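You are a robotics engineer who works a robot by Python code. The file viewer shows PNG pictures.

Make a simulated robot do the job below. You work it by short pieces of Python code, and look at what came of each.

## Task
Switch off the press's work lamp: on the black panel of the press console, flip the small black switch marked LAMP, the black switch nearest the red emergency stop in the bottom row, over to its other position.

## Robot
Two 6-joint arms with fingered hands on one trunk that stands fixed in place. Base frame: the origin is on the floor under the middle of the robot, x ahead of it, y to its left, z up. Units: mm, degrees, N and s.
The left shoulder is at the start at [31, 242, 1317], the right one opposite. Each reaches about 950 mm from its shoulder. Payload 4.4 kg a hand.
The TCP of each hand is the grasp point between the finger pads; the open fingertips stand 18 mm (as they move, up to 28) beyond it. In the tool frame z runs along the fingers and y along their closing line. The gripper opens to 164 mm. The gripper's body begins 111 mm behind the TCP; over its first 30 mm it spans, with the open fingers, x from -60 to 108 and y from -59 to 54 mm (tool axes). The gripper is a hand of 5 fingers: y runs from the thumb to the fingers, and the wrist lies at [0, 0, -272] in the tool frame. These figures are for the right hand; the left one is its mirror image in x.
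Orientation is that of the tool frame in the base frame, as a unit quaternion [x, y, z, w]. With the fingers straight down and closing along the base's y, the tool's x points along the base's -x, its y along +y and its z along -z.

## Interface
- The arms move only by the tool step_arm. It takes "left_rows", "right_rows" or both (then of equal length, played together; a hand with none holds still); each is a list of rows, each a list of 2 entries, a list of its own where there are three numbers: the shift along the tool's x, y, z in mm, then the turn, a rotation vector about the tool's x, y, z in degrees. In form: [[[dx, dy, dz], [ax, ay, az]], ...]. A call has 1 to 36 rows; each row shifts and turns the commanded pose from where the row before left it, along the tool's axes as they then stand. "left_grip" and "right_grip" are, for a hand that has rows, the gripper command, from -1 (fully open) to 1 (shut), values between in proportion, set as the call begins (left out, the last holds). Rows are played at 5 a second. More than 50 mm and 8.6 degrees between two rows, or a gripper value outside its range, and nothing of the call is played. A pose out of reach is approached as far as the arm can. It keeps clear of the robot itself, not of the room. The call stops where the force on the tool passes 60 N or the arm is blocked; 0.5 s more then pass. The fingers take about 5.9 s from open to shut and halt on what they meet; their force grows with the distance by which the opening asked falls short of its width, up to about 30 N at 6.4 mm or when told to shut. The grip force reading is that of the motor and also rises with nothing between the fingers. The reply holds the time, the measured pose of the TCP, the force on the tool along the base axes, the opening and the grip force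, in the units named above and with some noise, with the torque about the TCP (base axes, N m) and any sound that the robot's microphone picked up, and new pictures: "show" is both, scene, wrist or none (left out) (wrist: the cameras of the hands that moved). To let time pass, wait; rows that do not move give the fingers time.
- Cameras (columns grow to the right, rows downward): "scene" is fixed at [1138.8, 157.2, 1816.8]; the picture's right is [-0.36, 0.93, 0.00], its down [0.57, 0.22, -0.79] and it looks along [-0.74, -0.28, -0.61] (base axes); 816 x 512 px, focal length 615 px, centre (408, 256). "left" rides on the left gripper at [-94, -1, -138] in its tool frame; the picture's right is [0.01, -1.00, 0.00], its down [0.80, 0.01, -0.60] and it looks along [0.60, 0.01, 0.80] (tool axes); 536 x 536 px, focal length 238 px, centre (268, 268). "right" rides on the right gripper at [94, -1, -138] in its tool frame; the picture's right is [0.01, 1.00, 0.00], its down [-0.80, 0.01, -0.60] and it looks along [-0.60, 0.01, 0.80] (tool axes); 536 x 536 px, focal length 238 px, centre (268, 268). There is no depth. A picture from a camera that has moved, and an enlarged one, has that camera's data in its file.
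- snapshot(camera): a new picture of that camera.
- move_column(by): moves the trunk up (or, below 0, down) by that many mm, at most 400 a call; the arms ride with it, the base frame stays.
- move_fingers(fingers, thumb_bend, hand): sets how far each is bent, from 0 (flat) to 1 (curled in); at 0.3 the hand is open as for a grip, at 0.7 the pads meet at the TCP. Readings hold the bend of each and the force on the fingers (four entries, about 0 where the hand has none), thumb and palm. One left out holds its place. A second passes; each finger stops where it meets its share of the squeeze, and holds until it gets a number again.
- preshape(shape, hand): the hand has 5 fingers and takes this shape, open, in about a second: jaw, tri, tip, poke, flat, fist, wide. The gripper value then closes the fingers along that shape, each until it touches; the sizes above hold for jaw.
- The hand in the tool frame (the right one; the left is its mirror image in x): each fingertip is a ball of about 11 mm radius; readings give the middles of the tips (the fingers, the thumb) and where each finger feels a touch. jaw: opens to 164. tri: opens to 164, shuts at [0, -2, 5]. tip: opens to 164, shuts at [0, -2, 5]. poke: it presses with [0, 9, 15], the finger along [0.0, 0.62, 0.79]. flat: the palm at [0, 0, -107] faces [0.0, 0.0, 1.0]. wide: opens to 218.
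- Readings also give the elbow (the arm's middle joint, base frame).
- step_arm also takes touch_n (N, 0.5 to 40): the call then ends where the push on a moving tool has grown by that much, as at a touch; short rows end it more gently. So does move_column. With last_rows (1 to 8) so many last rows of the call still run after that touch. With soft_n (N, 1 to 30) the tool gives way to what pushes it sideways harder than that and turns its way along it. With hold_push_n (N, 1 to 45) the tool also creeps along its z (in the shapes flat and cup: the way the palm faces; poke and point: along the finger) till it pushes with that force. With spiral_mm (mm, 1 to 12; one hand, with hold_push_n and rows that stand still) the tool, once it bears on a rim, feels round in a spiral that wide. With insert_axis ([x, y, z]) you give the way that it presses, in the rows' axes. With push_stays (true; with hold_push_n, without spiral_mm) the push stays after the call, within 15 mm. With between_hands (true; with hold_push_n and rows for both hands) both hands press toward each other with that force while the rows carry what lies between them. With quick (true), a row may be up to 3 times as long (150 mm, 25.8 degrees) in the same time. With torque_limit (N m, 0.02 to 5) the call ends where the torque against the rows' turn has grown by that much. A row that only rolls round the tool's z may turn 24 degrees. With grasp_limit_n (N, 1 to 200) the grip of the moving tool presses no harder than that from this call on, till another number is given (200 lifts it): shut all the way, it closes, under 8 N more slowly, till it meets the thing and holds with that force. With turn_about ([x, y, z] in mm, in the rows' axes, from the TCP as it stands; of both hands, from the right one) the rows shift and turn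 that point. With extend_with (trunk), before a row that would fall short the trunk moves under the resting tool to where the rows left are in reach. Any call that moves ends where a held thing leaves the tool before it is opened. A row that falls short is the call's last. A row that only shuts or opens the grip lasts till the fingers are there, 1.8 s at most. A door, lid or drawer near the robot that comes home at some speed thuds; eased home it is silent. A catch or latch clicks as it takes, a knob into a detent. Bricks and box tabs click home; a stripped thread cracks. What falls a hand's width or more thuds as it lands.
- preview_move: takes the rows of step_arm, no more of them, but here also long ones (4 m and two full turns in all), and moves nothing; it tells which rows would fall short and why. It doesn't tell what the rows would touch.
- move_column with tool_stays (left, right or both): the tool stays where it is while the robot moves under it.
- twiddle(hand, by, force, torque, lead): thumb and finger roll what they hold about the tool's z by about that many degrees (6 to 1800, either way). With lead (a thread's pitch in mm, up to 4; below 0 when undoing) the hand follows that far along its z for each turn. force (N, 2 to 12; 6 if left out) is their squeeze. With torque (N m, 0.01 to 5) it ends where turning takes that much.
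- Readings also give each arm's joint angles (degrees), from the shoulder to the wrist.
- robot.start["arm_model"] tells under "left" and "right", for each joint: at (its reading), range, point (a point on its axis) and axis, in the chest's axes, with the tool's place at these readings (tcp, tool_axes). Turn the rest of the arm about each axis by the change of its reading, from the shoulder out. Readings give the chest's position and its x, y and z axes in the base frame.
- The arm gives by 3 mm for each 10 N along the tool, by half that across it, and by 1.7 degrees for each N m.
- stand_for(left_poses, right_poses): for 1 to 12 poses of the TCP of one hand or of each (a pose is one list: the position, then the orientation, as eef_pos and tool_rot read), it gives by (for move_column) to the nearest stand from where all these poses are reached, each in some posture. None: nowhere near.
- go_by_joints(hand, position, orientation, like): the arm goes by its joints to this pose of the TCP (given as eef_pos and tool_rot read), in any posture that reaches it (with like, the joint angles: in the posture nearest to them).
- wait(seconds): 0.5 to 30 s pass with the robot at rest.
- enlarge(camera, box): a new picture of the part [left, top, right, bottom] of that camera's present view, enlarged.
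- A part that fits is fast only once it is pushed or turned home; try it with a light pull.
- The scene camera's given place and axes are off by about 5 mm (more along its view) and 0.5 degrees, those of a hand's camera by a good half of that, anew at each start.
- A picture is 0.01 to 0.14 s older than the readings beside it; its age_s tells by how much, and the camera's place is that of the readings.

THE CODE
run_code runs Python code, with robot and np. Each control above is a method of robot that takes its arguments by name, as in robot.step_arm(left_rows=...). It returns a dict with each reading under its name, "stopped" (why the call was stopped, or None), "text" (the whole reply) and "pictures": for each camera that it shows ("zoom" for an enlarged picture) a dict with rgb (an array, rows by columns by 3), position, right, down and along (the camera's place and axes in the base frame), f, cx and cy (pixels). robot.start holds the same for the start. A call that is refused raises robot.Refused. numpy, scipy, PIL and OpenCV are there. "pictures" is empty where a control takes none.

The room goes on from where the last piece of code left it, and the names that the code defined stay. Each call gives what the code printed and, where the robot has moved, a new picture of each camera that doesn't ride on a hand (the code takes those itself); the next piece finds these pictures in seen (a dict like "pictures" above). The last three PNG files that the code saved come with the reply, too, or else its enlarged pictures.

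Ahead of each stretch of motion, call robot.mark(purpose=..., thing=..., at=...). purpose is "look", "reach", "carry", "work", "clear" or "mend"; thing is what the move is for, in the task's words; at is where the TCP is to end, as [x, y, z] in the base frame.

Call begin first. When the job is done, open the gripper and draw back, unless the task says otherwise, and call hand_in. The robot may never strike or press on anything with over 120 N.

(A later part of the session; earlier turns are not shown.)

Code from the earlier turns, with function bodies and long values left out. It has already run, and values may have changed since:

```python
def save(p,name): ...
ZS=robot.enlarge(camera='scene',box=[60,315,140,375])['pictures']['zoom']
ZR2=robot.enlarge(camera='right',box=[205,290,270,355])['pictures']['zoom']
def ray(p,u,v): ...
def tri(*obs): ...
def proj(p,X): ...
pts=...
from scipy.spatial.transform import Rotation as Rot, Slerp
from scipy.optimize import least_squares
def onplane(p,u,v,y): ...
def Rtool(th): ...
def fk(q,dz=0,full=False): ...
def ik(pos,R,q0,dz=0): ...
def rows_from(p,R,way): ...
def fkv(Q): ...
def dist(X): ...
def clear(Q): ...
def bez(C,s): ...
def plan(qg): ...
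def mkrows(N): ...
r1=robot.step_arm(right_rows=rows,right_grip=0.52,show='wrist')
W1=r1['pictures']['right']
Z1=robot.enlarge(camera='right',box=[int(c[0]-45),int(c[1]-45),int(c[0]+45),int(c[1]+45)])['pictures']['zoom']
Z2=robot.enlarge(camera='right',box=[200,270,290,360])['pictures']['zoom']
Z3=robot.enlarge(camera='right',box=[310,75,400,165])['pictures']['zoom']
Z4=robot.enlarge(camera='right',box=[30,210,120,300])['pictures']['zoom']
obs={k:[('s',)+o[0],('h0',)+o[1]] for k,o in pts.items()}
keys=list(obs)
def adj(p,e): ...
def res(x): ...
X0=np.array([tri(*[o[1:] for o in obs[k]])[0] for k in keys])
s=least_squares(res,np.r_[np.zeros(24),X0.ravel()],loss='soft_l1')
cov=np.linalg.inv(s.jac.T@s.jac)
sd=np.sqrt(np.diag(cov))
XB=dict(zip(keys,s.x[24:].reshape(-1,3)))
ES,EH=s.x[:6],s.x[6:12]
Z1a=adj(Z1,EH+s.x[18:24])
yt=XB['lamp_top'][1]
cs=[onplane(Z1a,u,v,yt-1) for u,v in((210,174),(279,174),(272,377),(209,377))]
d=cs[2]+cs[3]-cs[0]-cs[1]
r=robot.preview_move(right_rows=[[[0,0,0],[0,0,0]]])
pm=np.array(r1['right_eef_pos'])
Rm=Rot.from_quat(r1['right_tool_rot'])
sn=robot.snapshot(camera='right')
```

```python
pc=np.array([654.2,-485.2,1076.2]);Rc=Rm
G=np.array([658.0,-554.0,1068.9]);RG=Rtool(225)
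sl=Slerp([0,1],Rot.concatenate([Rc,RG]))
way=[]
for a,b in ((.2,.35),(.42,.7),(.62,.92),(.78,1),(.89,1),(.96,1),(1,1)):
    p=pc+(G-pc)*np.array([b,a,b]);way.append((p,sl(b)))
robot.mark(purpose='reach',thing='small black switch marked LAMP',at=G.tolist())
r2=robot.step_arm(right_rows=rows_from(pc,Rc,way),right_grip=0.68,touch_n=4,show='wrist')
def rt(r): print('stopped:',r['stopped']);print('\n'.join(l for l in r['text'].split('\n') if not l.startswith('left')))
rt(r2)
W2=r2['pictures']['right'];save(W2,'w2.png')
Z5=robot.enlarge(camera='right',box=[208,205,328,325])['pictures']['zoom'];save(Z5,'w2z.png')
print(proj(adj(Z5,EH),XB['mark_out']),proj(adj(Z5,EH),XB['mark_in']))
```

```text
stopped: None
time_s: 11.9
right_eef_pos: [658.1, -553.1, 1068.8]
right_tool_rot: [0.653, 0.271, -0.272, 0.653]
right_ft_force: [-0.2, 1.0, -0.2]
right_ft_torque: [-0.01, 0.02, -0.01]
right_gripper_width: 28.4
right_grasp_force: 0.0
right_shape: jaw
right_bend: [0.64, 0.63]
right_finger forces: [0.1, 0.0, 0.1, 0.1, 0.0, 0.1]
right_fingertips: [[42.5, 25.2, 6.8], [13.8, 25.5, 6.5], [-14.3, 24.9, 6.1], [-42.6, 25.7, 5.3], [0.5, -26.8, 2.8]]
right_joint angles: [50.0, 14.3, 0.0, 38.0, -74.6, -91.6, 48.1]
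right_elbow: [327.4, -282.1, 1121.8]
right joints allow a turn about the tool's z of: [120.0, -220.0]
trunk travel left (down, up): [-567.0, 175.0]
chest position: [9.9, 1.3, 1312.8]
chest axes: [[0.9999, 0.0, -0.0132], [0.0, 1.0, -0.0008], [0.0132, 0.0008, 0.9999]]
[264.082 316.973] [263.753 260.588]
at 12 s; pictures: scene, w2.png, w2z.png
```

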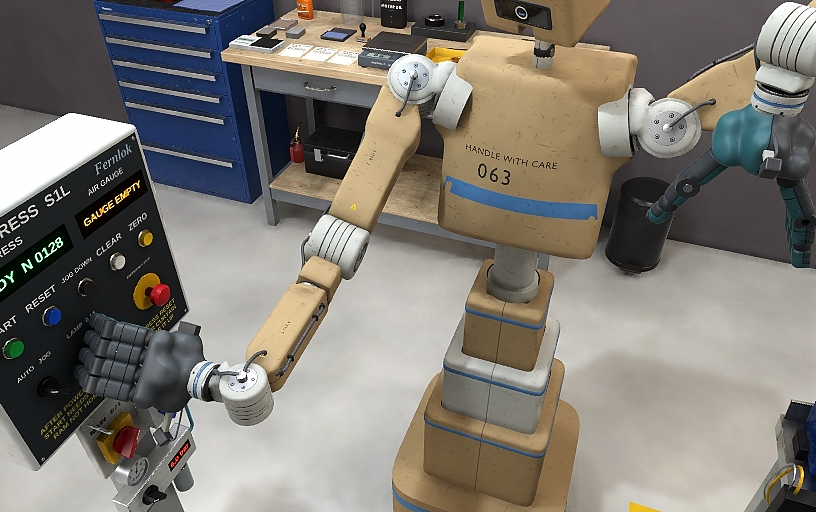

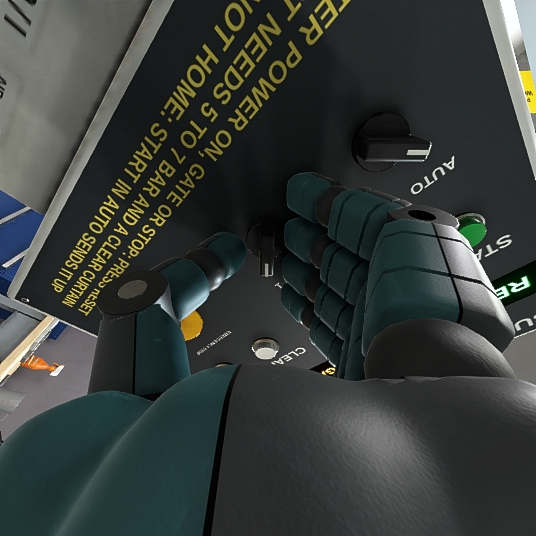

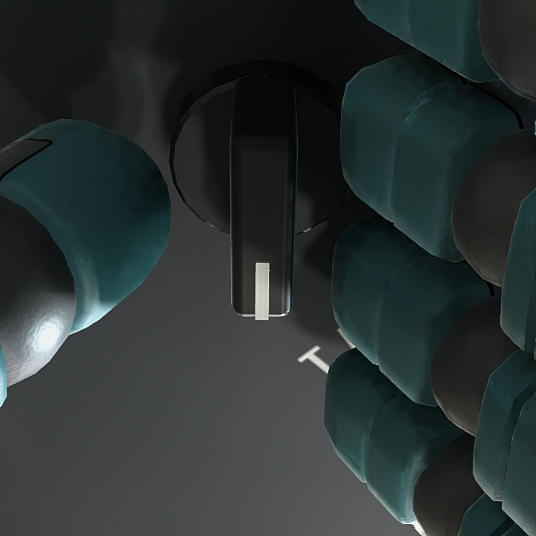

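```python
robot.mark(purpose='reach',thing='small black switch marked LAMP',at=G.tolist())
r3=robot.step_arm(right_rows=[[[0,0,1.0],[0,0,0]],[[0,0,0],[0,0,0]]],right_grip=1,grasp_limit_n=18,show='wrist')
rt(r3)
Z6=robot.enlarge(camera='right',box=[208,205,328,325])['pictures']['zoom'];save(Z6,'w3z.png')
```

```text
stopped: None
time_s: 12.8
right_eef_pos: [658.4, -554.9, 1070.0]
right_tool_rot: [0.653, 0.272, -0.271, 0.654]
right_ft_force: [1.1, -0.1, 1.5]
right_ft_torque: [0.0, -0.01, 0.01]
right_gripper_width: 11.2
right_grasp_force: 0.1
right_shape: jaw
right_bend: [0.67, 0.67]
right_finger forces: [0.0, 1.1, 1.1, 0.1, 0.0, 0.1]
right_fingertips: [[43.8, 16.8, 6.2], [14.0, 17.0, 7.7], [-14.7, 17.6, 7.2], [-42.9, 16.6, 7.4], [0.4, -21.0, 3.3]]
right_touch: [-, [13.7, 7.5, 7.0], [-14.1, 7.1, 7.4], -, -]
right_joint angles: [49.9, 14.4, 0.0, 38.2, -74.6, -91.5, 48.1]
right_elbow: [329.3, -282.3, 1121.0]
right joints allow a turn about the tool's z of: [120.0, -220.0]
trunk travel left (down, up): [-567.0, 175.0]
chest position: [10.0, 1.3, 1312.8]
chest axes: [[0.9999, 0.0, -0.0132], [0.0, 1.0, -0.0008], [0.0132, 0.0008, 0.9999]]
at 13 s; pictures: scene, w3z.png
```

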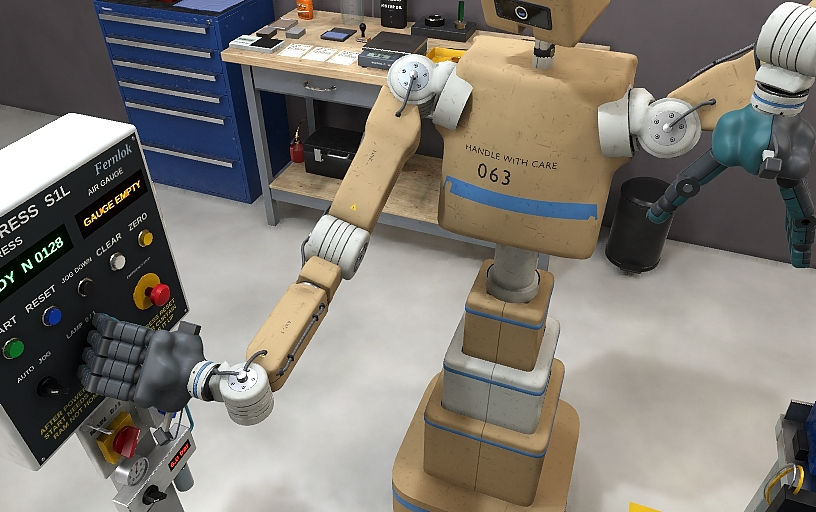

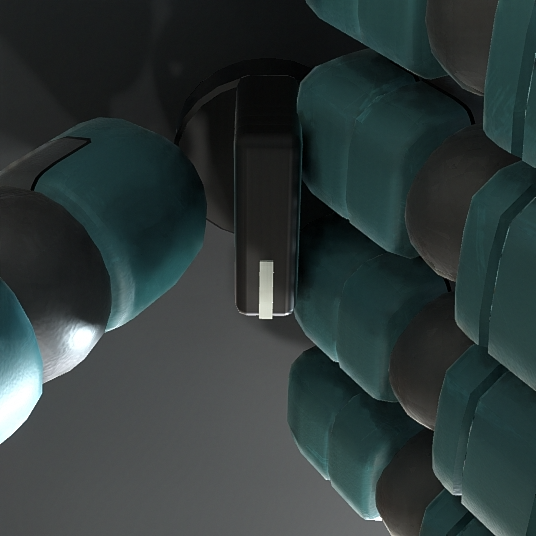

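```python
r4=robot.wait(seconds=0.5);rt(r4)
Z6=robot.enlarge(camera='right',box=[208,205,328,325])['pictures']['zoom'];save(Z6,'w3z.png')
```

```text
stopped: None
time_s: 13.6
right_eef_pos: [658.8, -554.5, 1070.4]
right_tool_rot: [0.652, 0.272, -0.271, 0.654]
right_ft_force: [2.7, 1.1, 3.7]
right_mean force: [2.26, 0.68, 2.43]
right_ft_torque: [-0.03, -0.02, 0.02]
right_gripper_width: 5.6
right_grasp_force: 0.1
right_shape: jaw
right_bend: [0.68, 0.68]
right_finger forces: [0.0, 2.4, 2.3, 0.1, 0.6, 0.0]
right_fingertips: [[43.4, 15.1, 7.2], [14.2, 16.0, 7.4], [-13.1, 15.8, 6.8], [-42.5, 16.4, 6.3], [-0.4, -18.0, 3.4]]
right_touch: [-, [13.5, 6.4, 6.9], [-13.7, 5.4, 7.7], -, [0.3, -3.4, 2.4]]
right_joint angles: [49.9, 14.4, 0.0, 38.3, -74.6, -91.5, 48.0]
right_elbow: [329.3, -282.3, 1121.0]
trunk travel left (down, up): [-567.0, 175.0]
chest position: [10.3, 1.7, 1312.9]
chest axes: [[0.9999, 0.0001, -0.0135], [-0.0001, 1.0, -0.0011], [0.0135, 0.0011, 0.9999]]
at 14 s; pictures: scene, w3z.png
```

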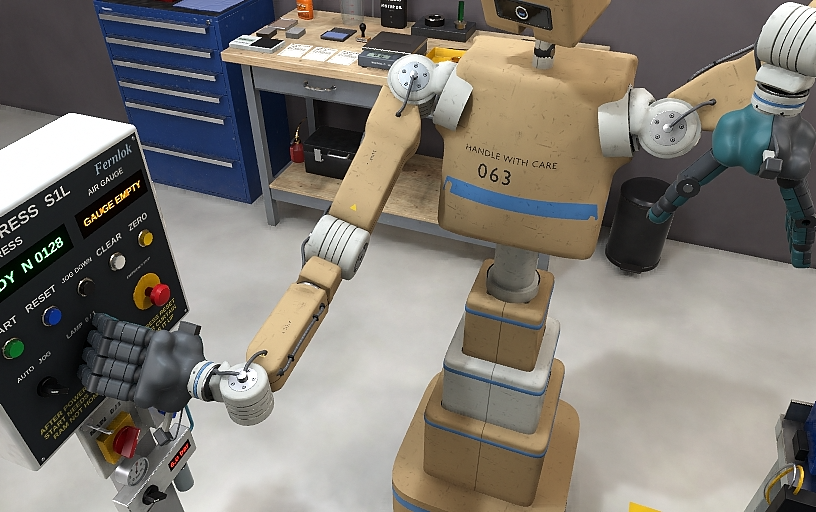

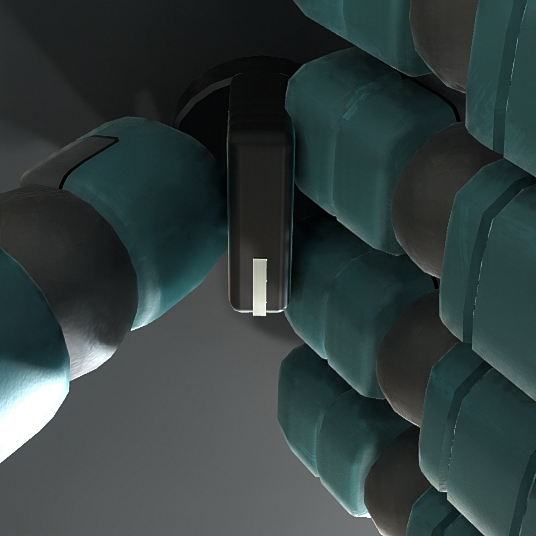

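```python
robot.mark(purpose='work',thing='small black switch marked LAMP',at=[658,-554.5,1069])
steps=[0,0,3,5]+[7]*10+[5,4,3]
print(sum(steps))
r5=robot.step_arm(right_rows=[[[0,0,0],[0,0,-a]] for a in steps],turn_about=[0,1.0,0],torque_limit=0.7,show='wrist')
rt(r5)
print('turned',np.degrees((RG.inv()*Rot.from_quat(r5['right_tool_rot'])).as_rotvec()))
save(r5['pictures']['right'],'w4.png')
Z7=robot.enlarge(camera='right',box=[208,205,328,325])['pictures']['zoom'];save(Z7,'w4z.png')
```

```text
90
stopped: None
time_s: 17.2
right_eef_pos: [660.9, -555.3, 1071.6]
right_tool_rot: [0.27, 0.653, -0.652, 0.274]
right_ft_force: [8.4, -2.1, 2.0]
right_ft_torque: [0.07, -0.05, 0.13]
right_gripper_width: 6.3
right_grasp_force: 18.1
right_shape: jaw
right_bend: [0.68, 0.68]
right_finger forces: [0.0, 11.2, 7.2, 0.0, 14.0, 0.0]
right_fingertips: [[43.1, 14.0, 6.9], [14.2, 14.7, 7.3], [-13.5, 14.7, 6.5], [-42.6, 14.3, 7.3], [0.0, -16.0, 1.8]]
right_touch: [-, [12.9, 8.2, 9.0], [-13.6, 5.7, 6.2], -, [0.2, -3.3, 2.6]]
right_joint angles: [49.7, 14.4, 0.0, 39.0, -74.6, -91.4, -42.2]
right_elbow: [324.2, -284.2, 1117.8]
right joints allow a turn about the tool's z of: [210.0, -130.0]
trunk travel left (down, up): [-567.0, 175.0]
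chest position: [10.8, 0.3, 1313.9]
chest axes: [[0.9999, 0.0, -0.0146], [0.0, 1.0, -0.0005], [0.0146, 0.0005, 0.9999]]
heard: click, click
turned [ -0.367  -0.055 -89.741]
at 17 s; pictures: scene, w4.png, w4z.png
```

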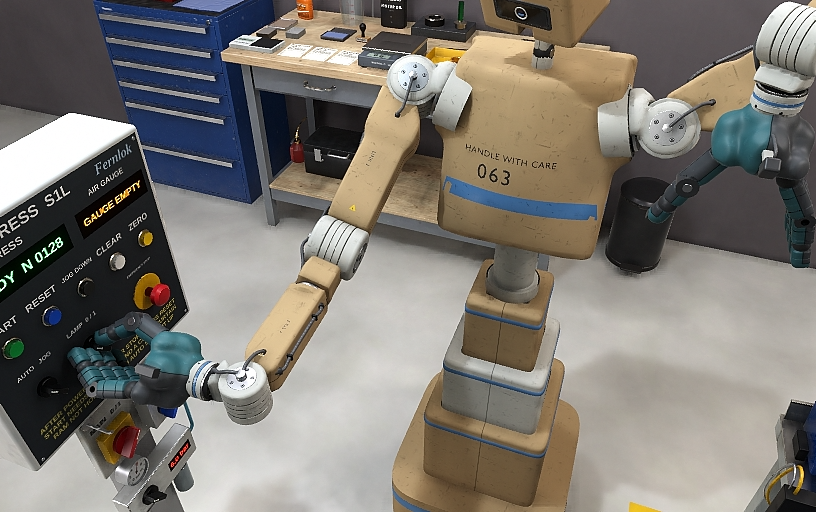

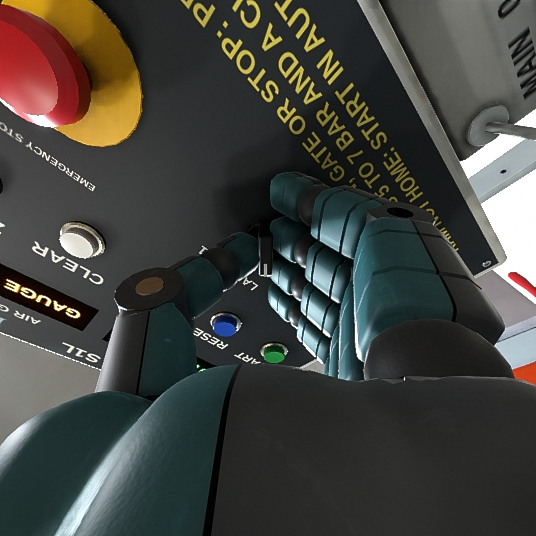

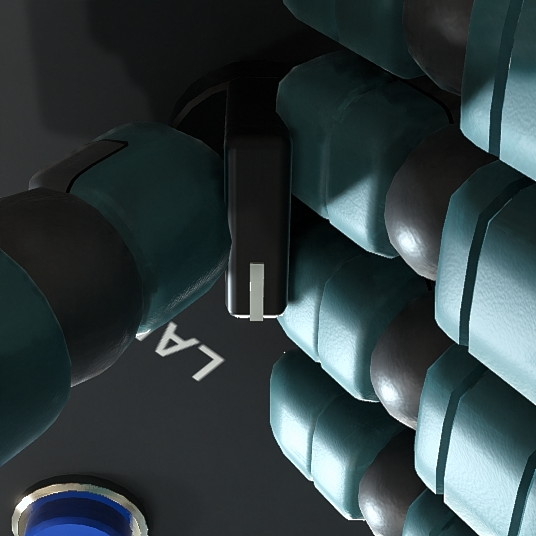

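```python
robot.mark(purpose='clear',thing='small black switch marked LAMP',at=[650,-435,1071])
r6=robot.step_arm(right_rows=[[[0,0,0],[0,0,0]]],right_grip=0.68)
rt(r6)
if r6['stopped'] is None and max(r6['right_finger forces'])<1.0:
    pc=np.array(r6['right_eef_pos']);Rc=Rot.from_quat(r6['right_tool_rot'])
    way=[(pc+np.array([dx,dy,0]),Rc) for dx,dy in ((0,8),(0,24),(0,44),(-2,66),(-5,87),(-8,104),(-9.5,115),(-10,120))]
    rows=rows_from(pc,Rc,way)
    pv=robot.preview_move(right_rows=rows)['text'];print(pv)
    if 'every row' in pv:
        r7=robot.step_arm(right_rows=rows,right_grip=-1,show='wrist');rt(r7)
        save(r7['pictures']['right'],'w5.png')
```

```text
stopped: None
time_s: 19.4
right_eef_pos: [661.2, -555.0, 1071.8]
right_tool_rot: [0.268, 0.654, -0.652, 0.275]
right_ft_force: [0.2, -0.2, -0.5]
right_mean force: [0.79, 0.17, 0.23]
right_ft_torque: [0.0, -0.04, -0.03]
right_gripper_width: 25.7
right_grasp_force: 0.1
right_shape: jaw
right_bend: [0.64, 0.64]
right_finger forces: [0.0, 0.0, 0.0, 0.0, 0.1, 0.0]
right_fingertips: [[43.1, 24.1, 7.7], [13.5, 23.8, 6.6], [-13.9, 23.9, 7.7], [-43.7, 24.3, 6.1], [-0.3, -27.3, 3.1]]
right_joint angles: [50.1, 14.4, 0.0, 38.3, -74.5, -91.1, -42.0]
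right_elbow: [327.1, -284.0, 1119.6]
right joints allow a turn about the tool's z of: [210.0, -130.0]
trunk travel left (down, up): [-566.0, 175.0]
chest position: [9.8, 1.1, 1313.3]
chest axes: [[0.9999, 0.0, -0.0132], [0.0, 1.0, -0.0008], [0.0132, 0.0008, 0.9999]]
every row is in reach
right fingertips at the last pose, as now bent (base frame): [[635.0, -441.0, 1024.0], [656.0, -441.0, 1044.0], [676.0, -441.0, 1064.0], [696.0, -441.0, 1084.0], [630.0, -437.0, 1090.0]]
stopped: None
time_s: 21.6
right_eef_pos: [648.6, -433.2, 1070.7]
right_tool_rot: [-0.272, -0.653, 0.653, -0.271]
right_ft_force: [0.4, 0.6, 0.2]
right_ft_torque: [0.02, 0.0, -0.02]
right_gripper_width: 163.5
right_grasp_force: 0.0
right_shape: jaw
right_bend: [0.3, 0.28]
right_finger forces: [0.0, 0.0, 0.0, 0.0, 0.1, 0.0]
right_fingertips: [[42.4, 93.3, 6.0], [13.8, 92.7, 5.9], [-14.6, 92.6, 5.4], [-42.8, 92.7, 5.8], [0.3, -97.0, 2.8]]
right_joint angles: [50.5, 3.6, 0.0, 41.8, -81.7, -100.6, -44.1]
right_elbow: [318.9, -218.9, 1107.4]
right joints allow a turn about the tool's z of: [210.0, -130.0]
trunk travel left (down, up): [-566.0, 175.0]
chest position: [8.3, 2.9, 1313.4]
chest axes: [[0.9999, 0.0, -0.0131], [0.0, 1.0, -0.0014], [0.0131, 0.0014, 0.9999]]
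at 22 s; pictures: scene, w5.png
```

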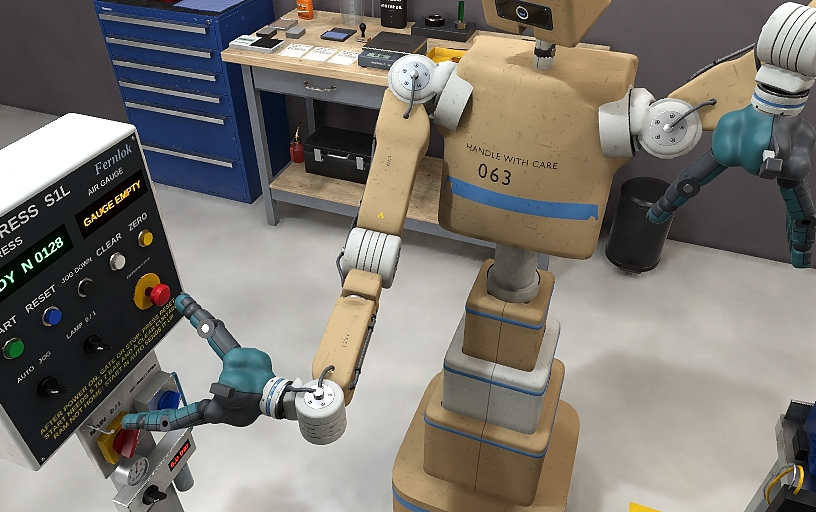

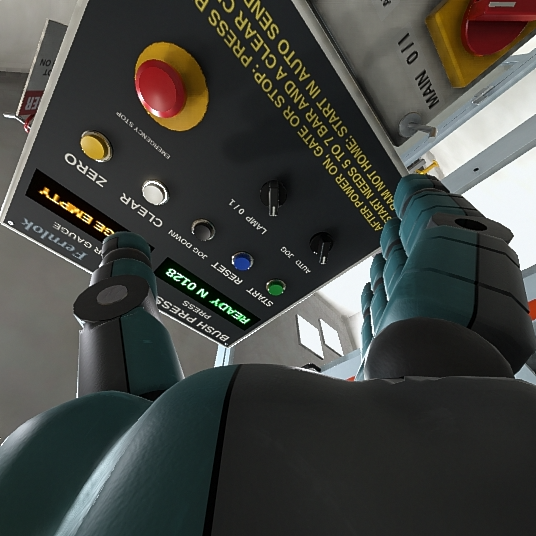

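```python
ZF=robot.enlarge(camera='scene',box=[20,260,200,420])['pictures']['zoom'];save(ZF,'f1.png')
ZG=robot.enlarge(camera='right',box=[215,160,355,300])['pictures']['zoom'];save(ZG,'f2.png')
```

```text
at 22 s; pictures: f1.png, f2.png
```

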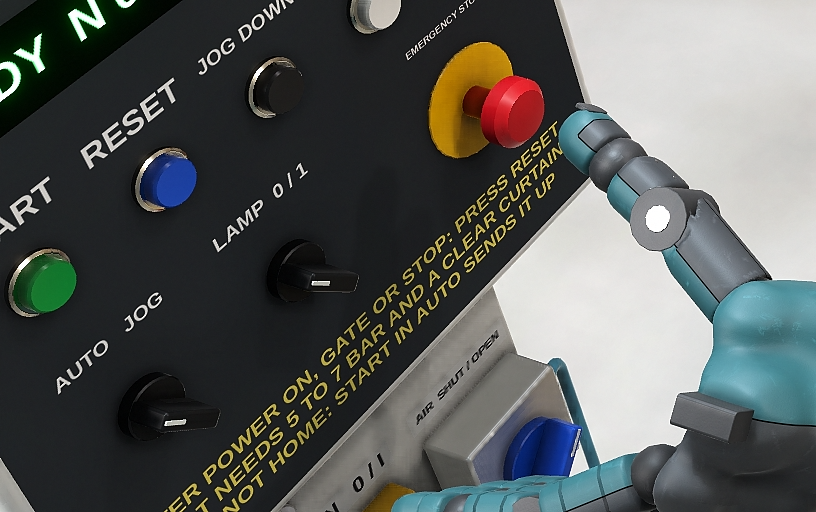

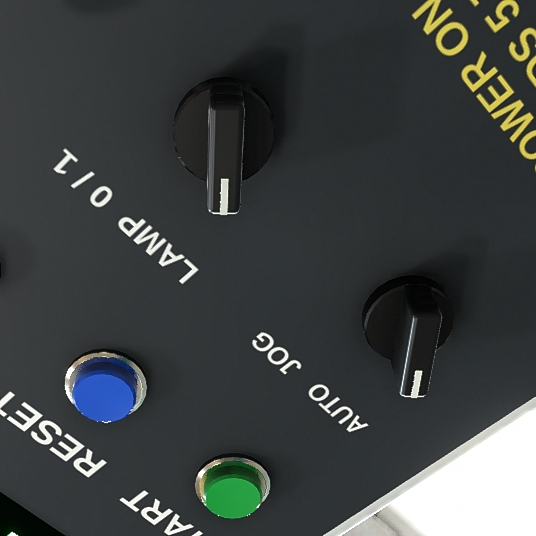

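Request:
hand_in()

```text
Handed in.
```

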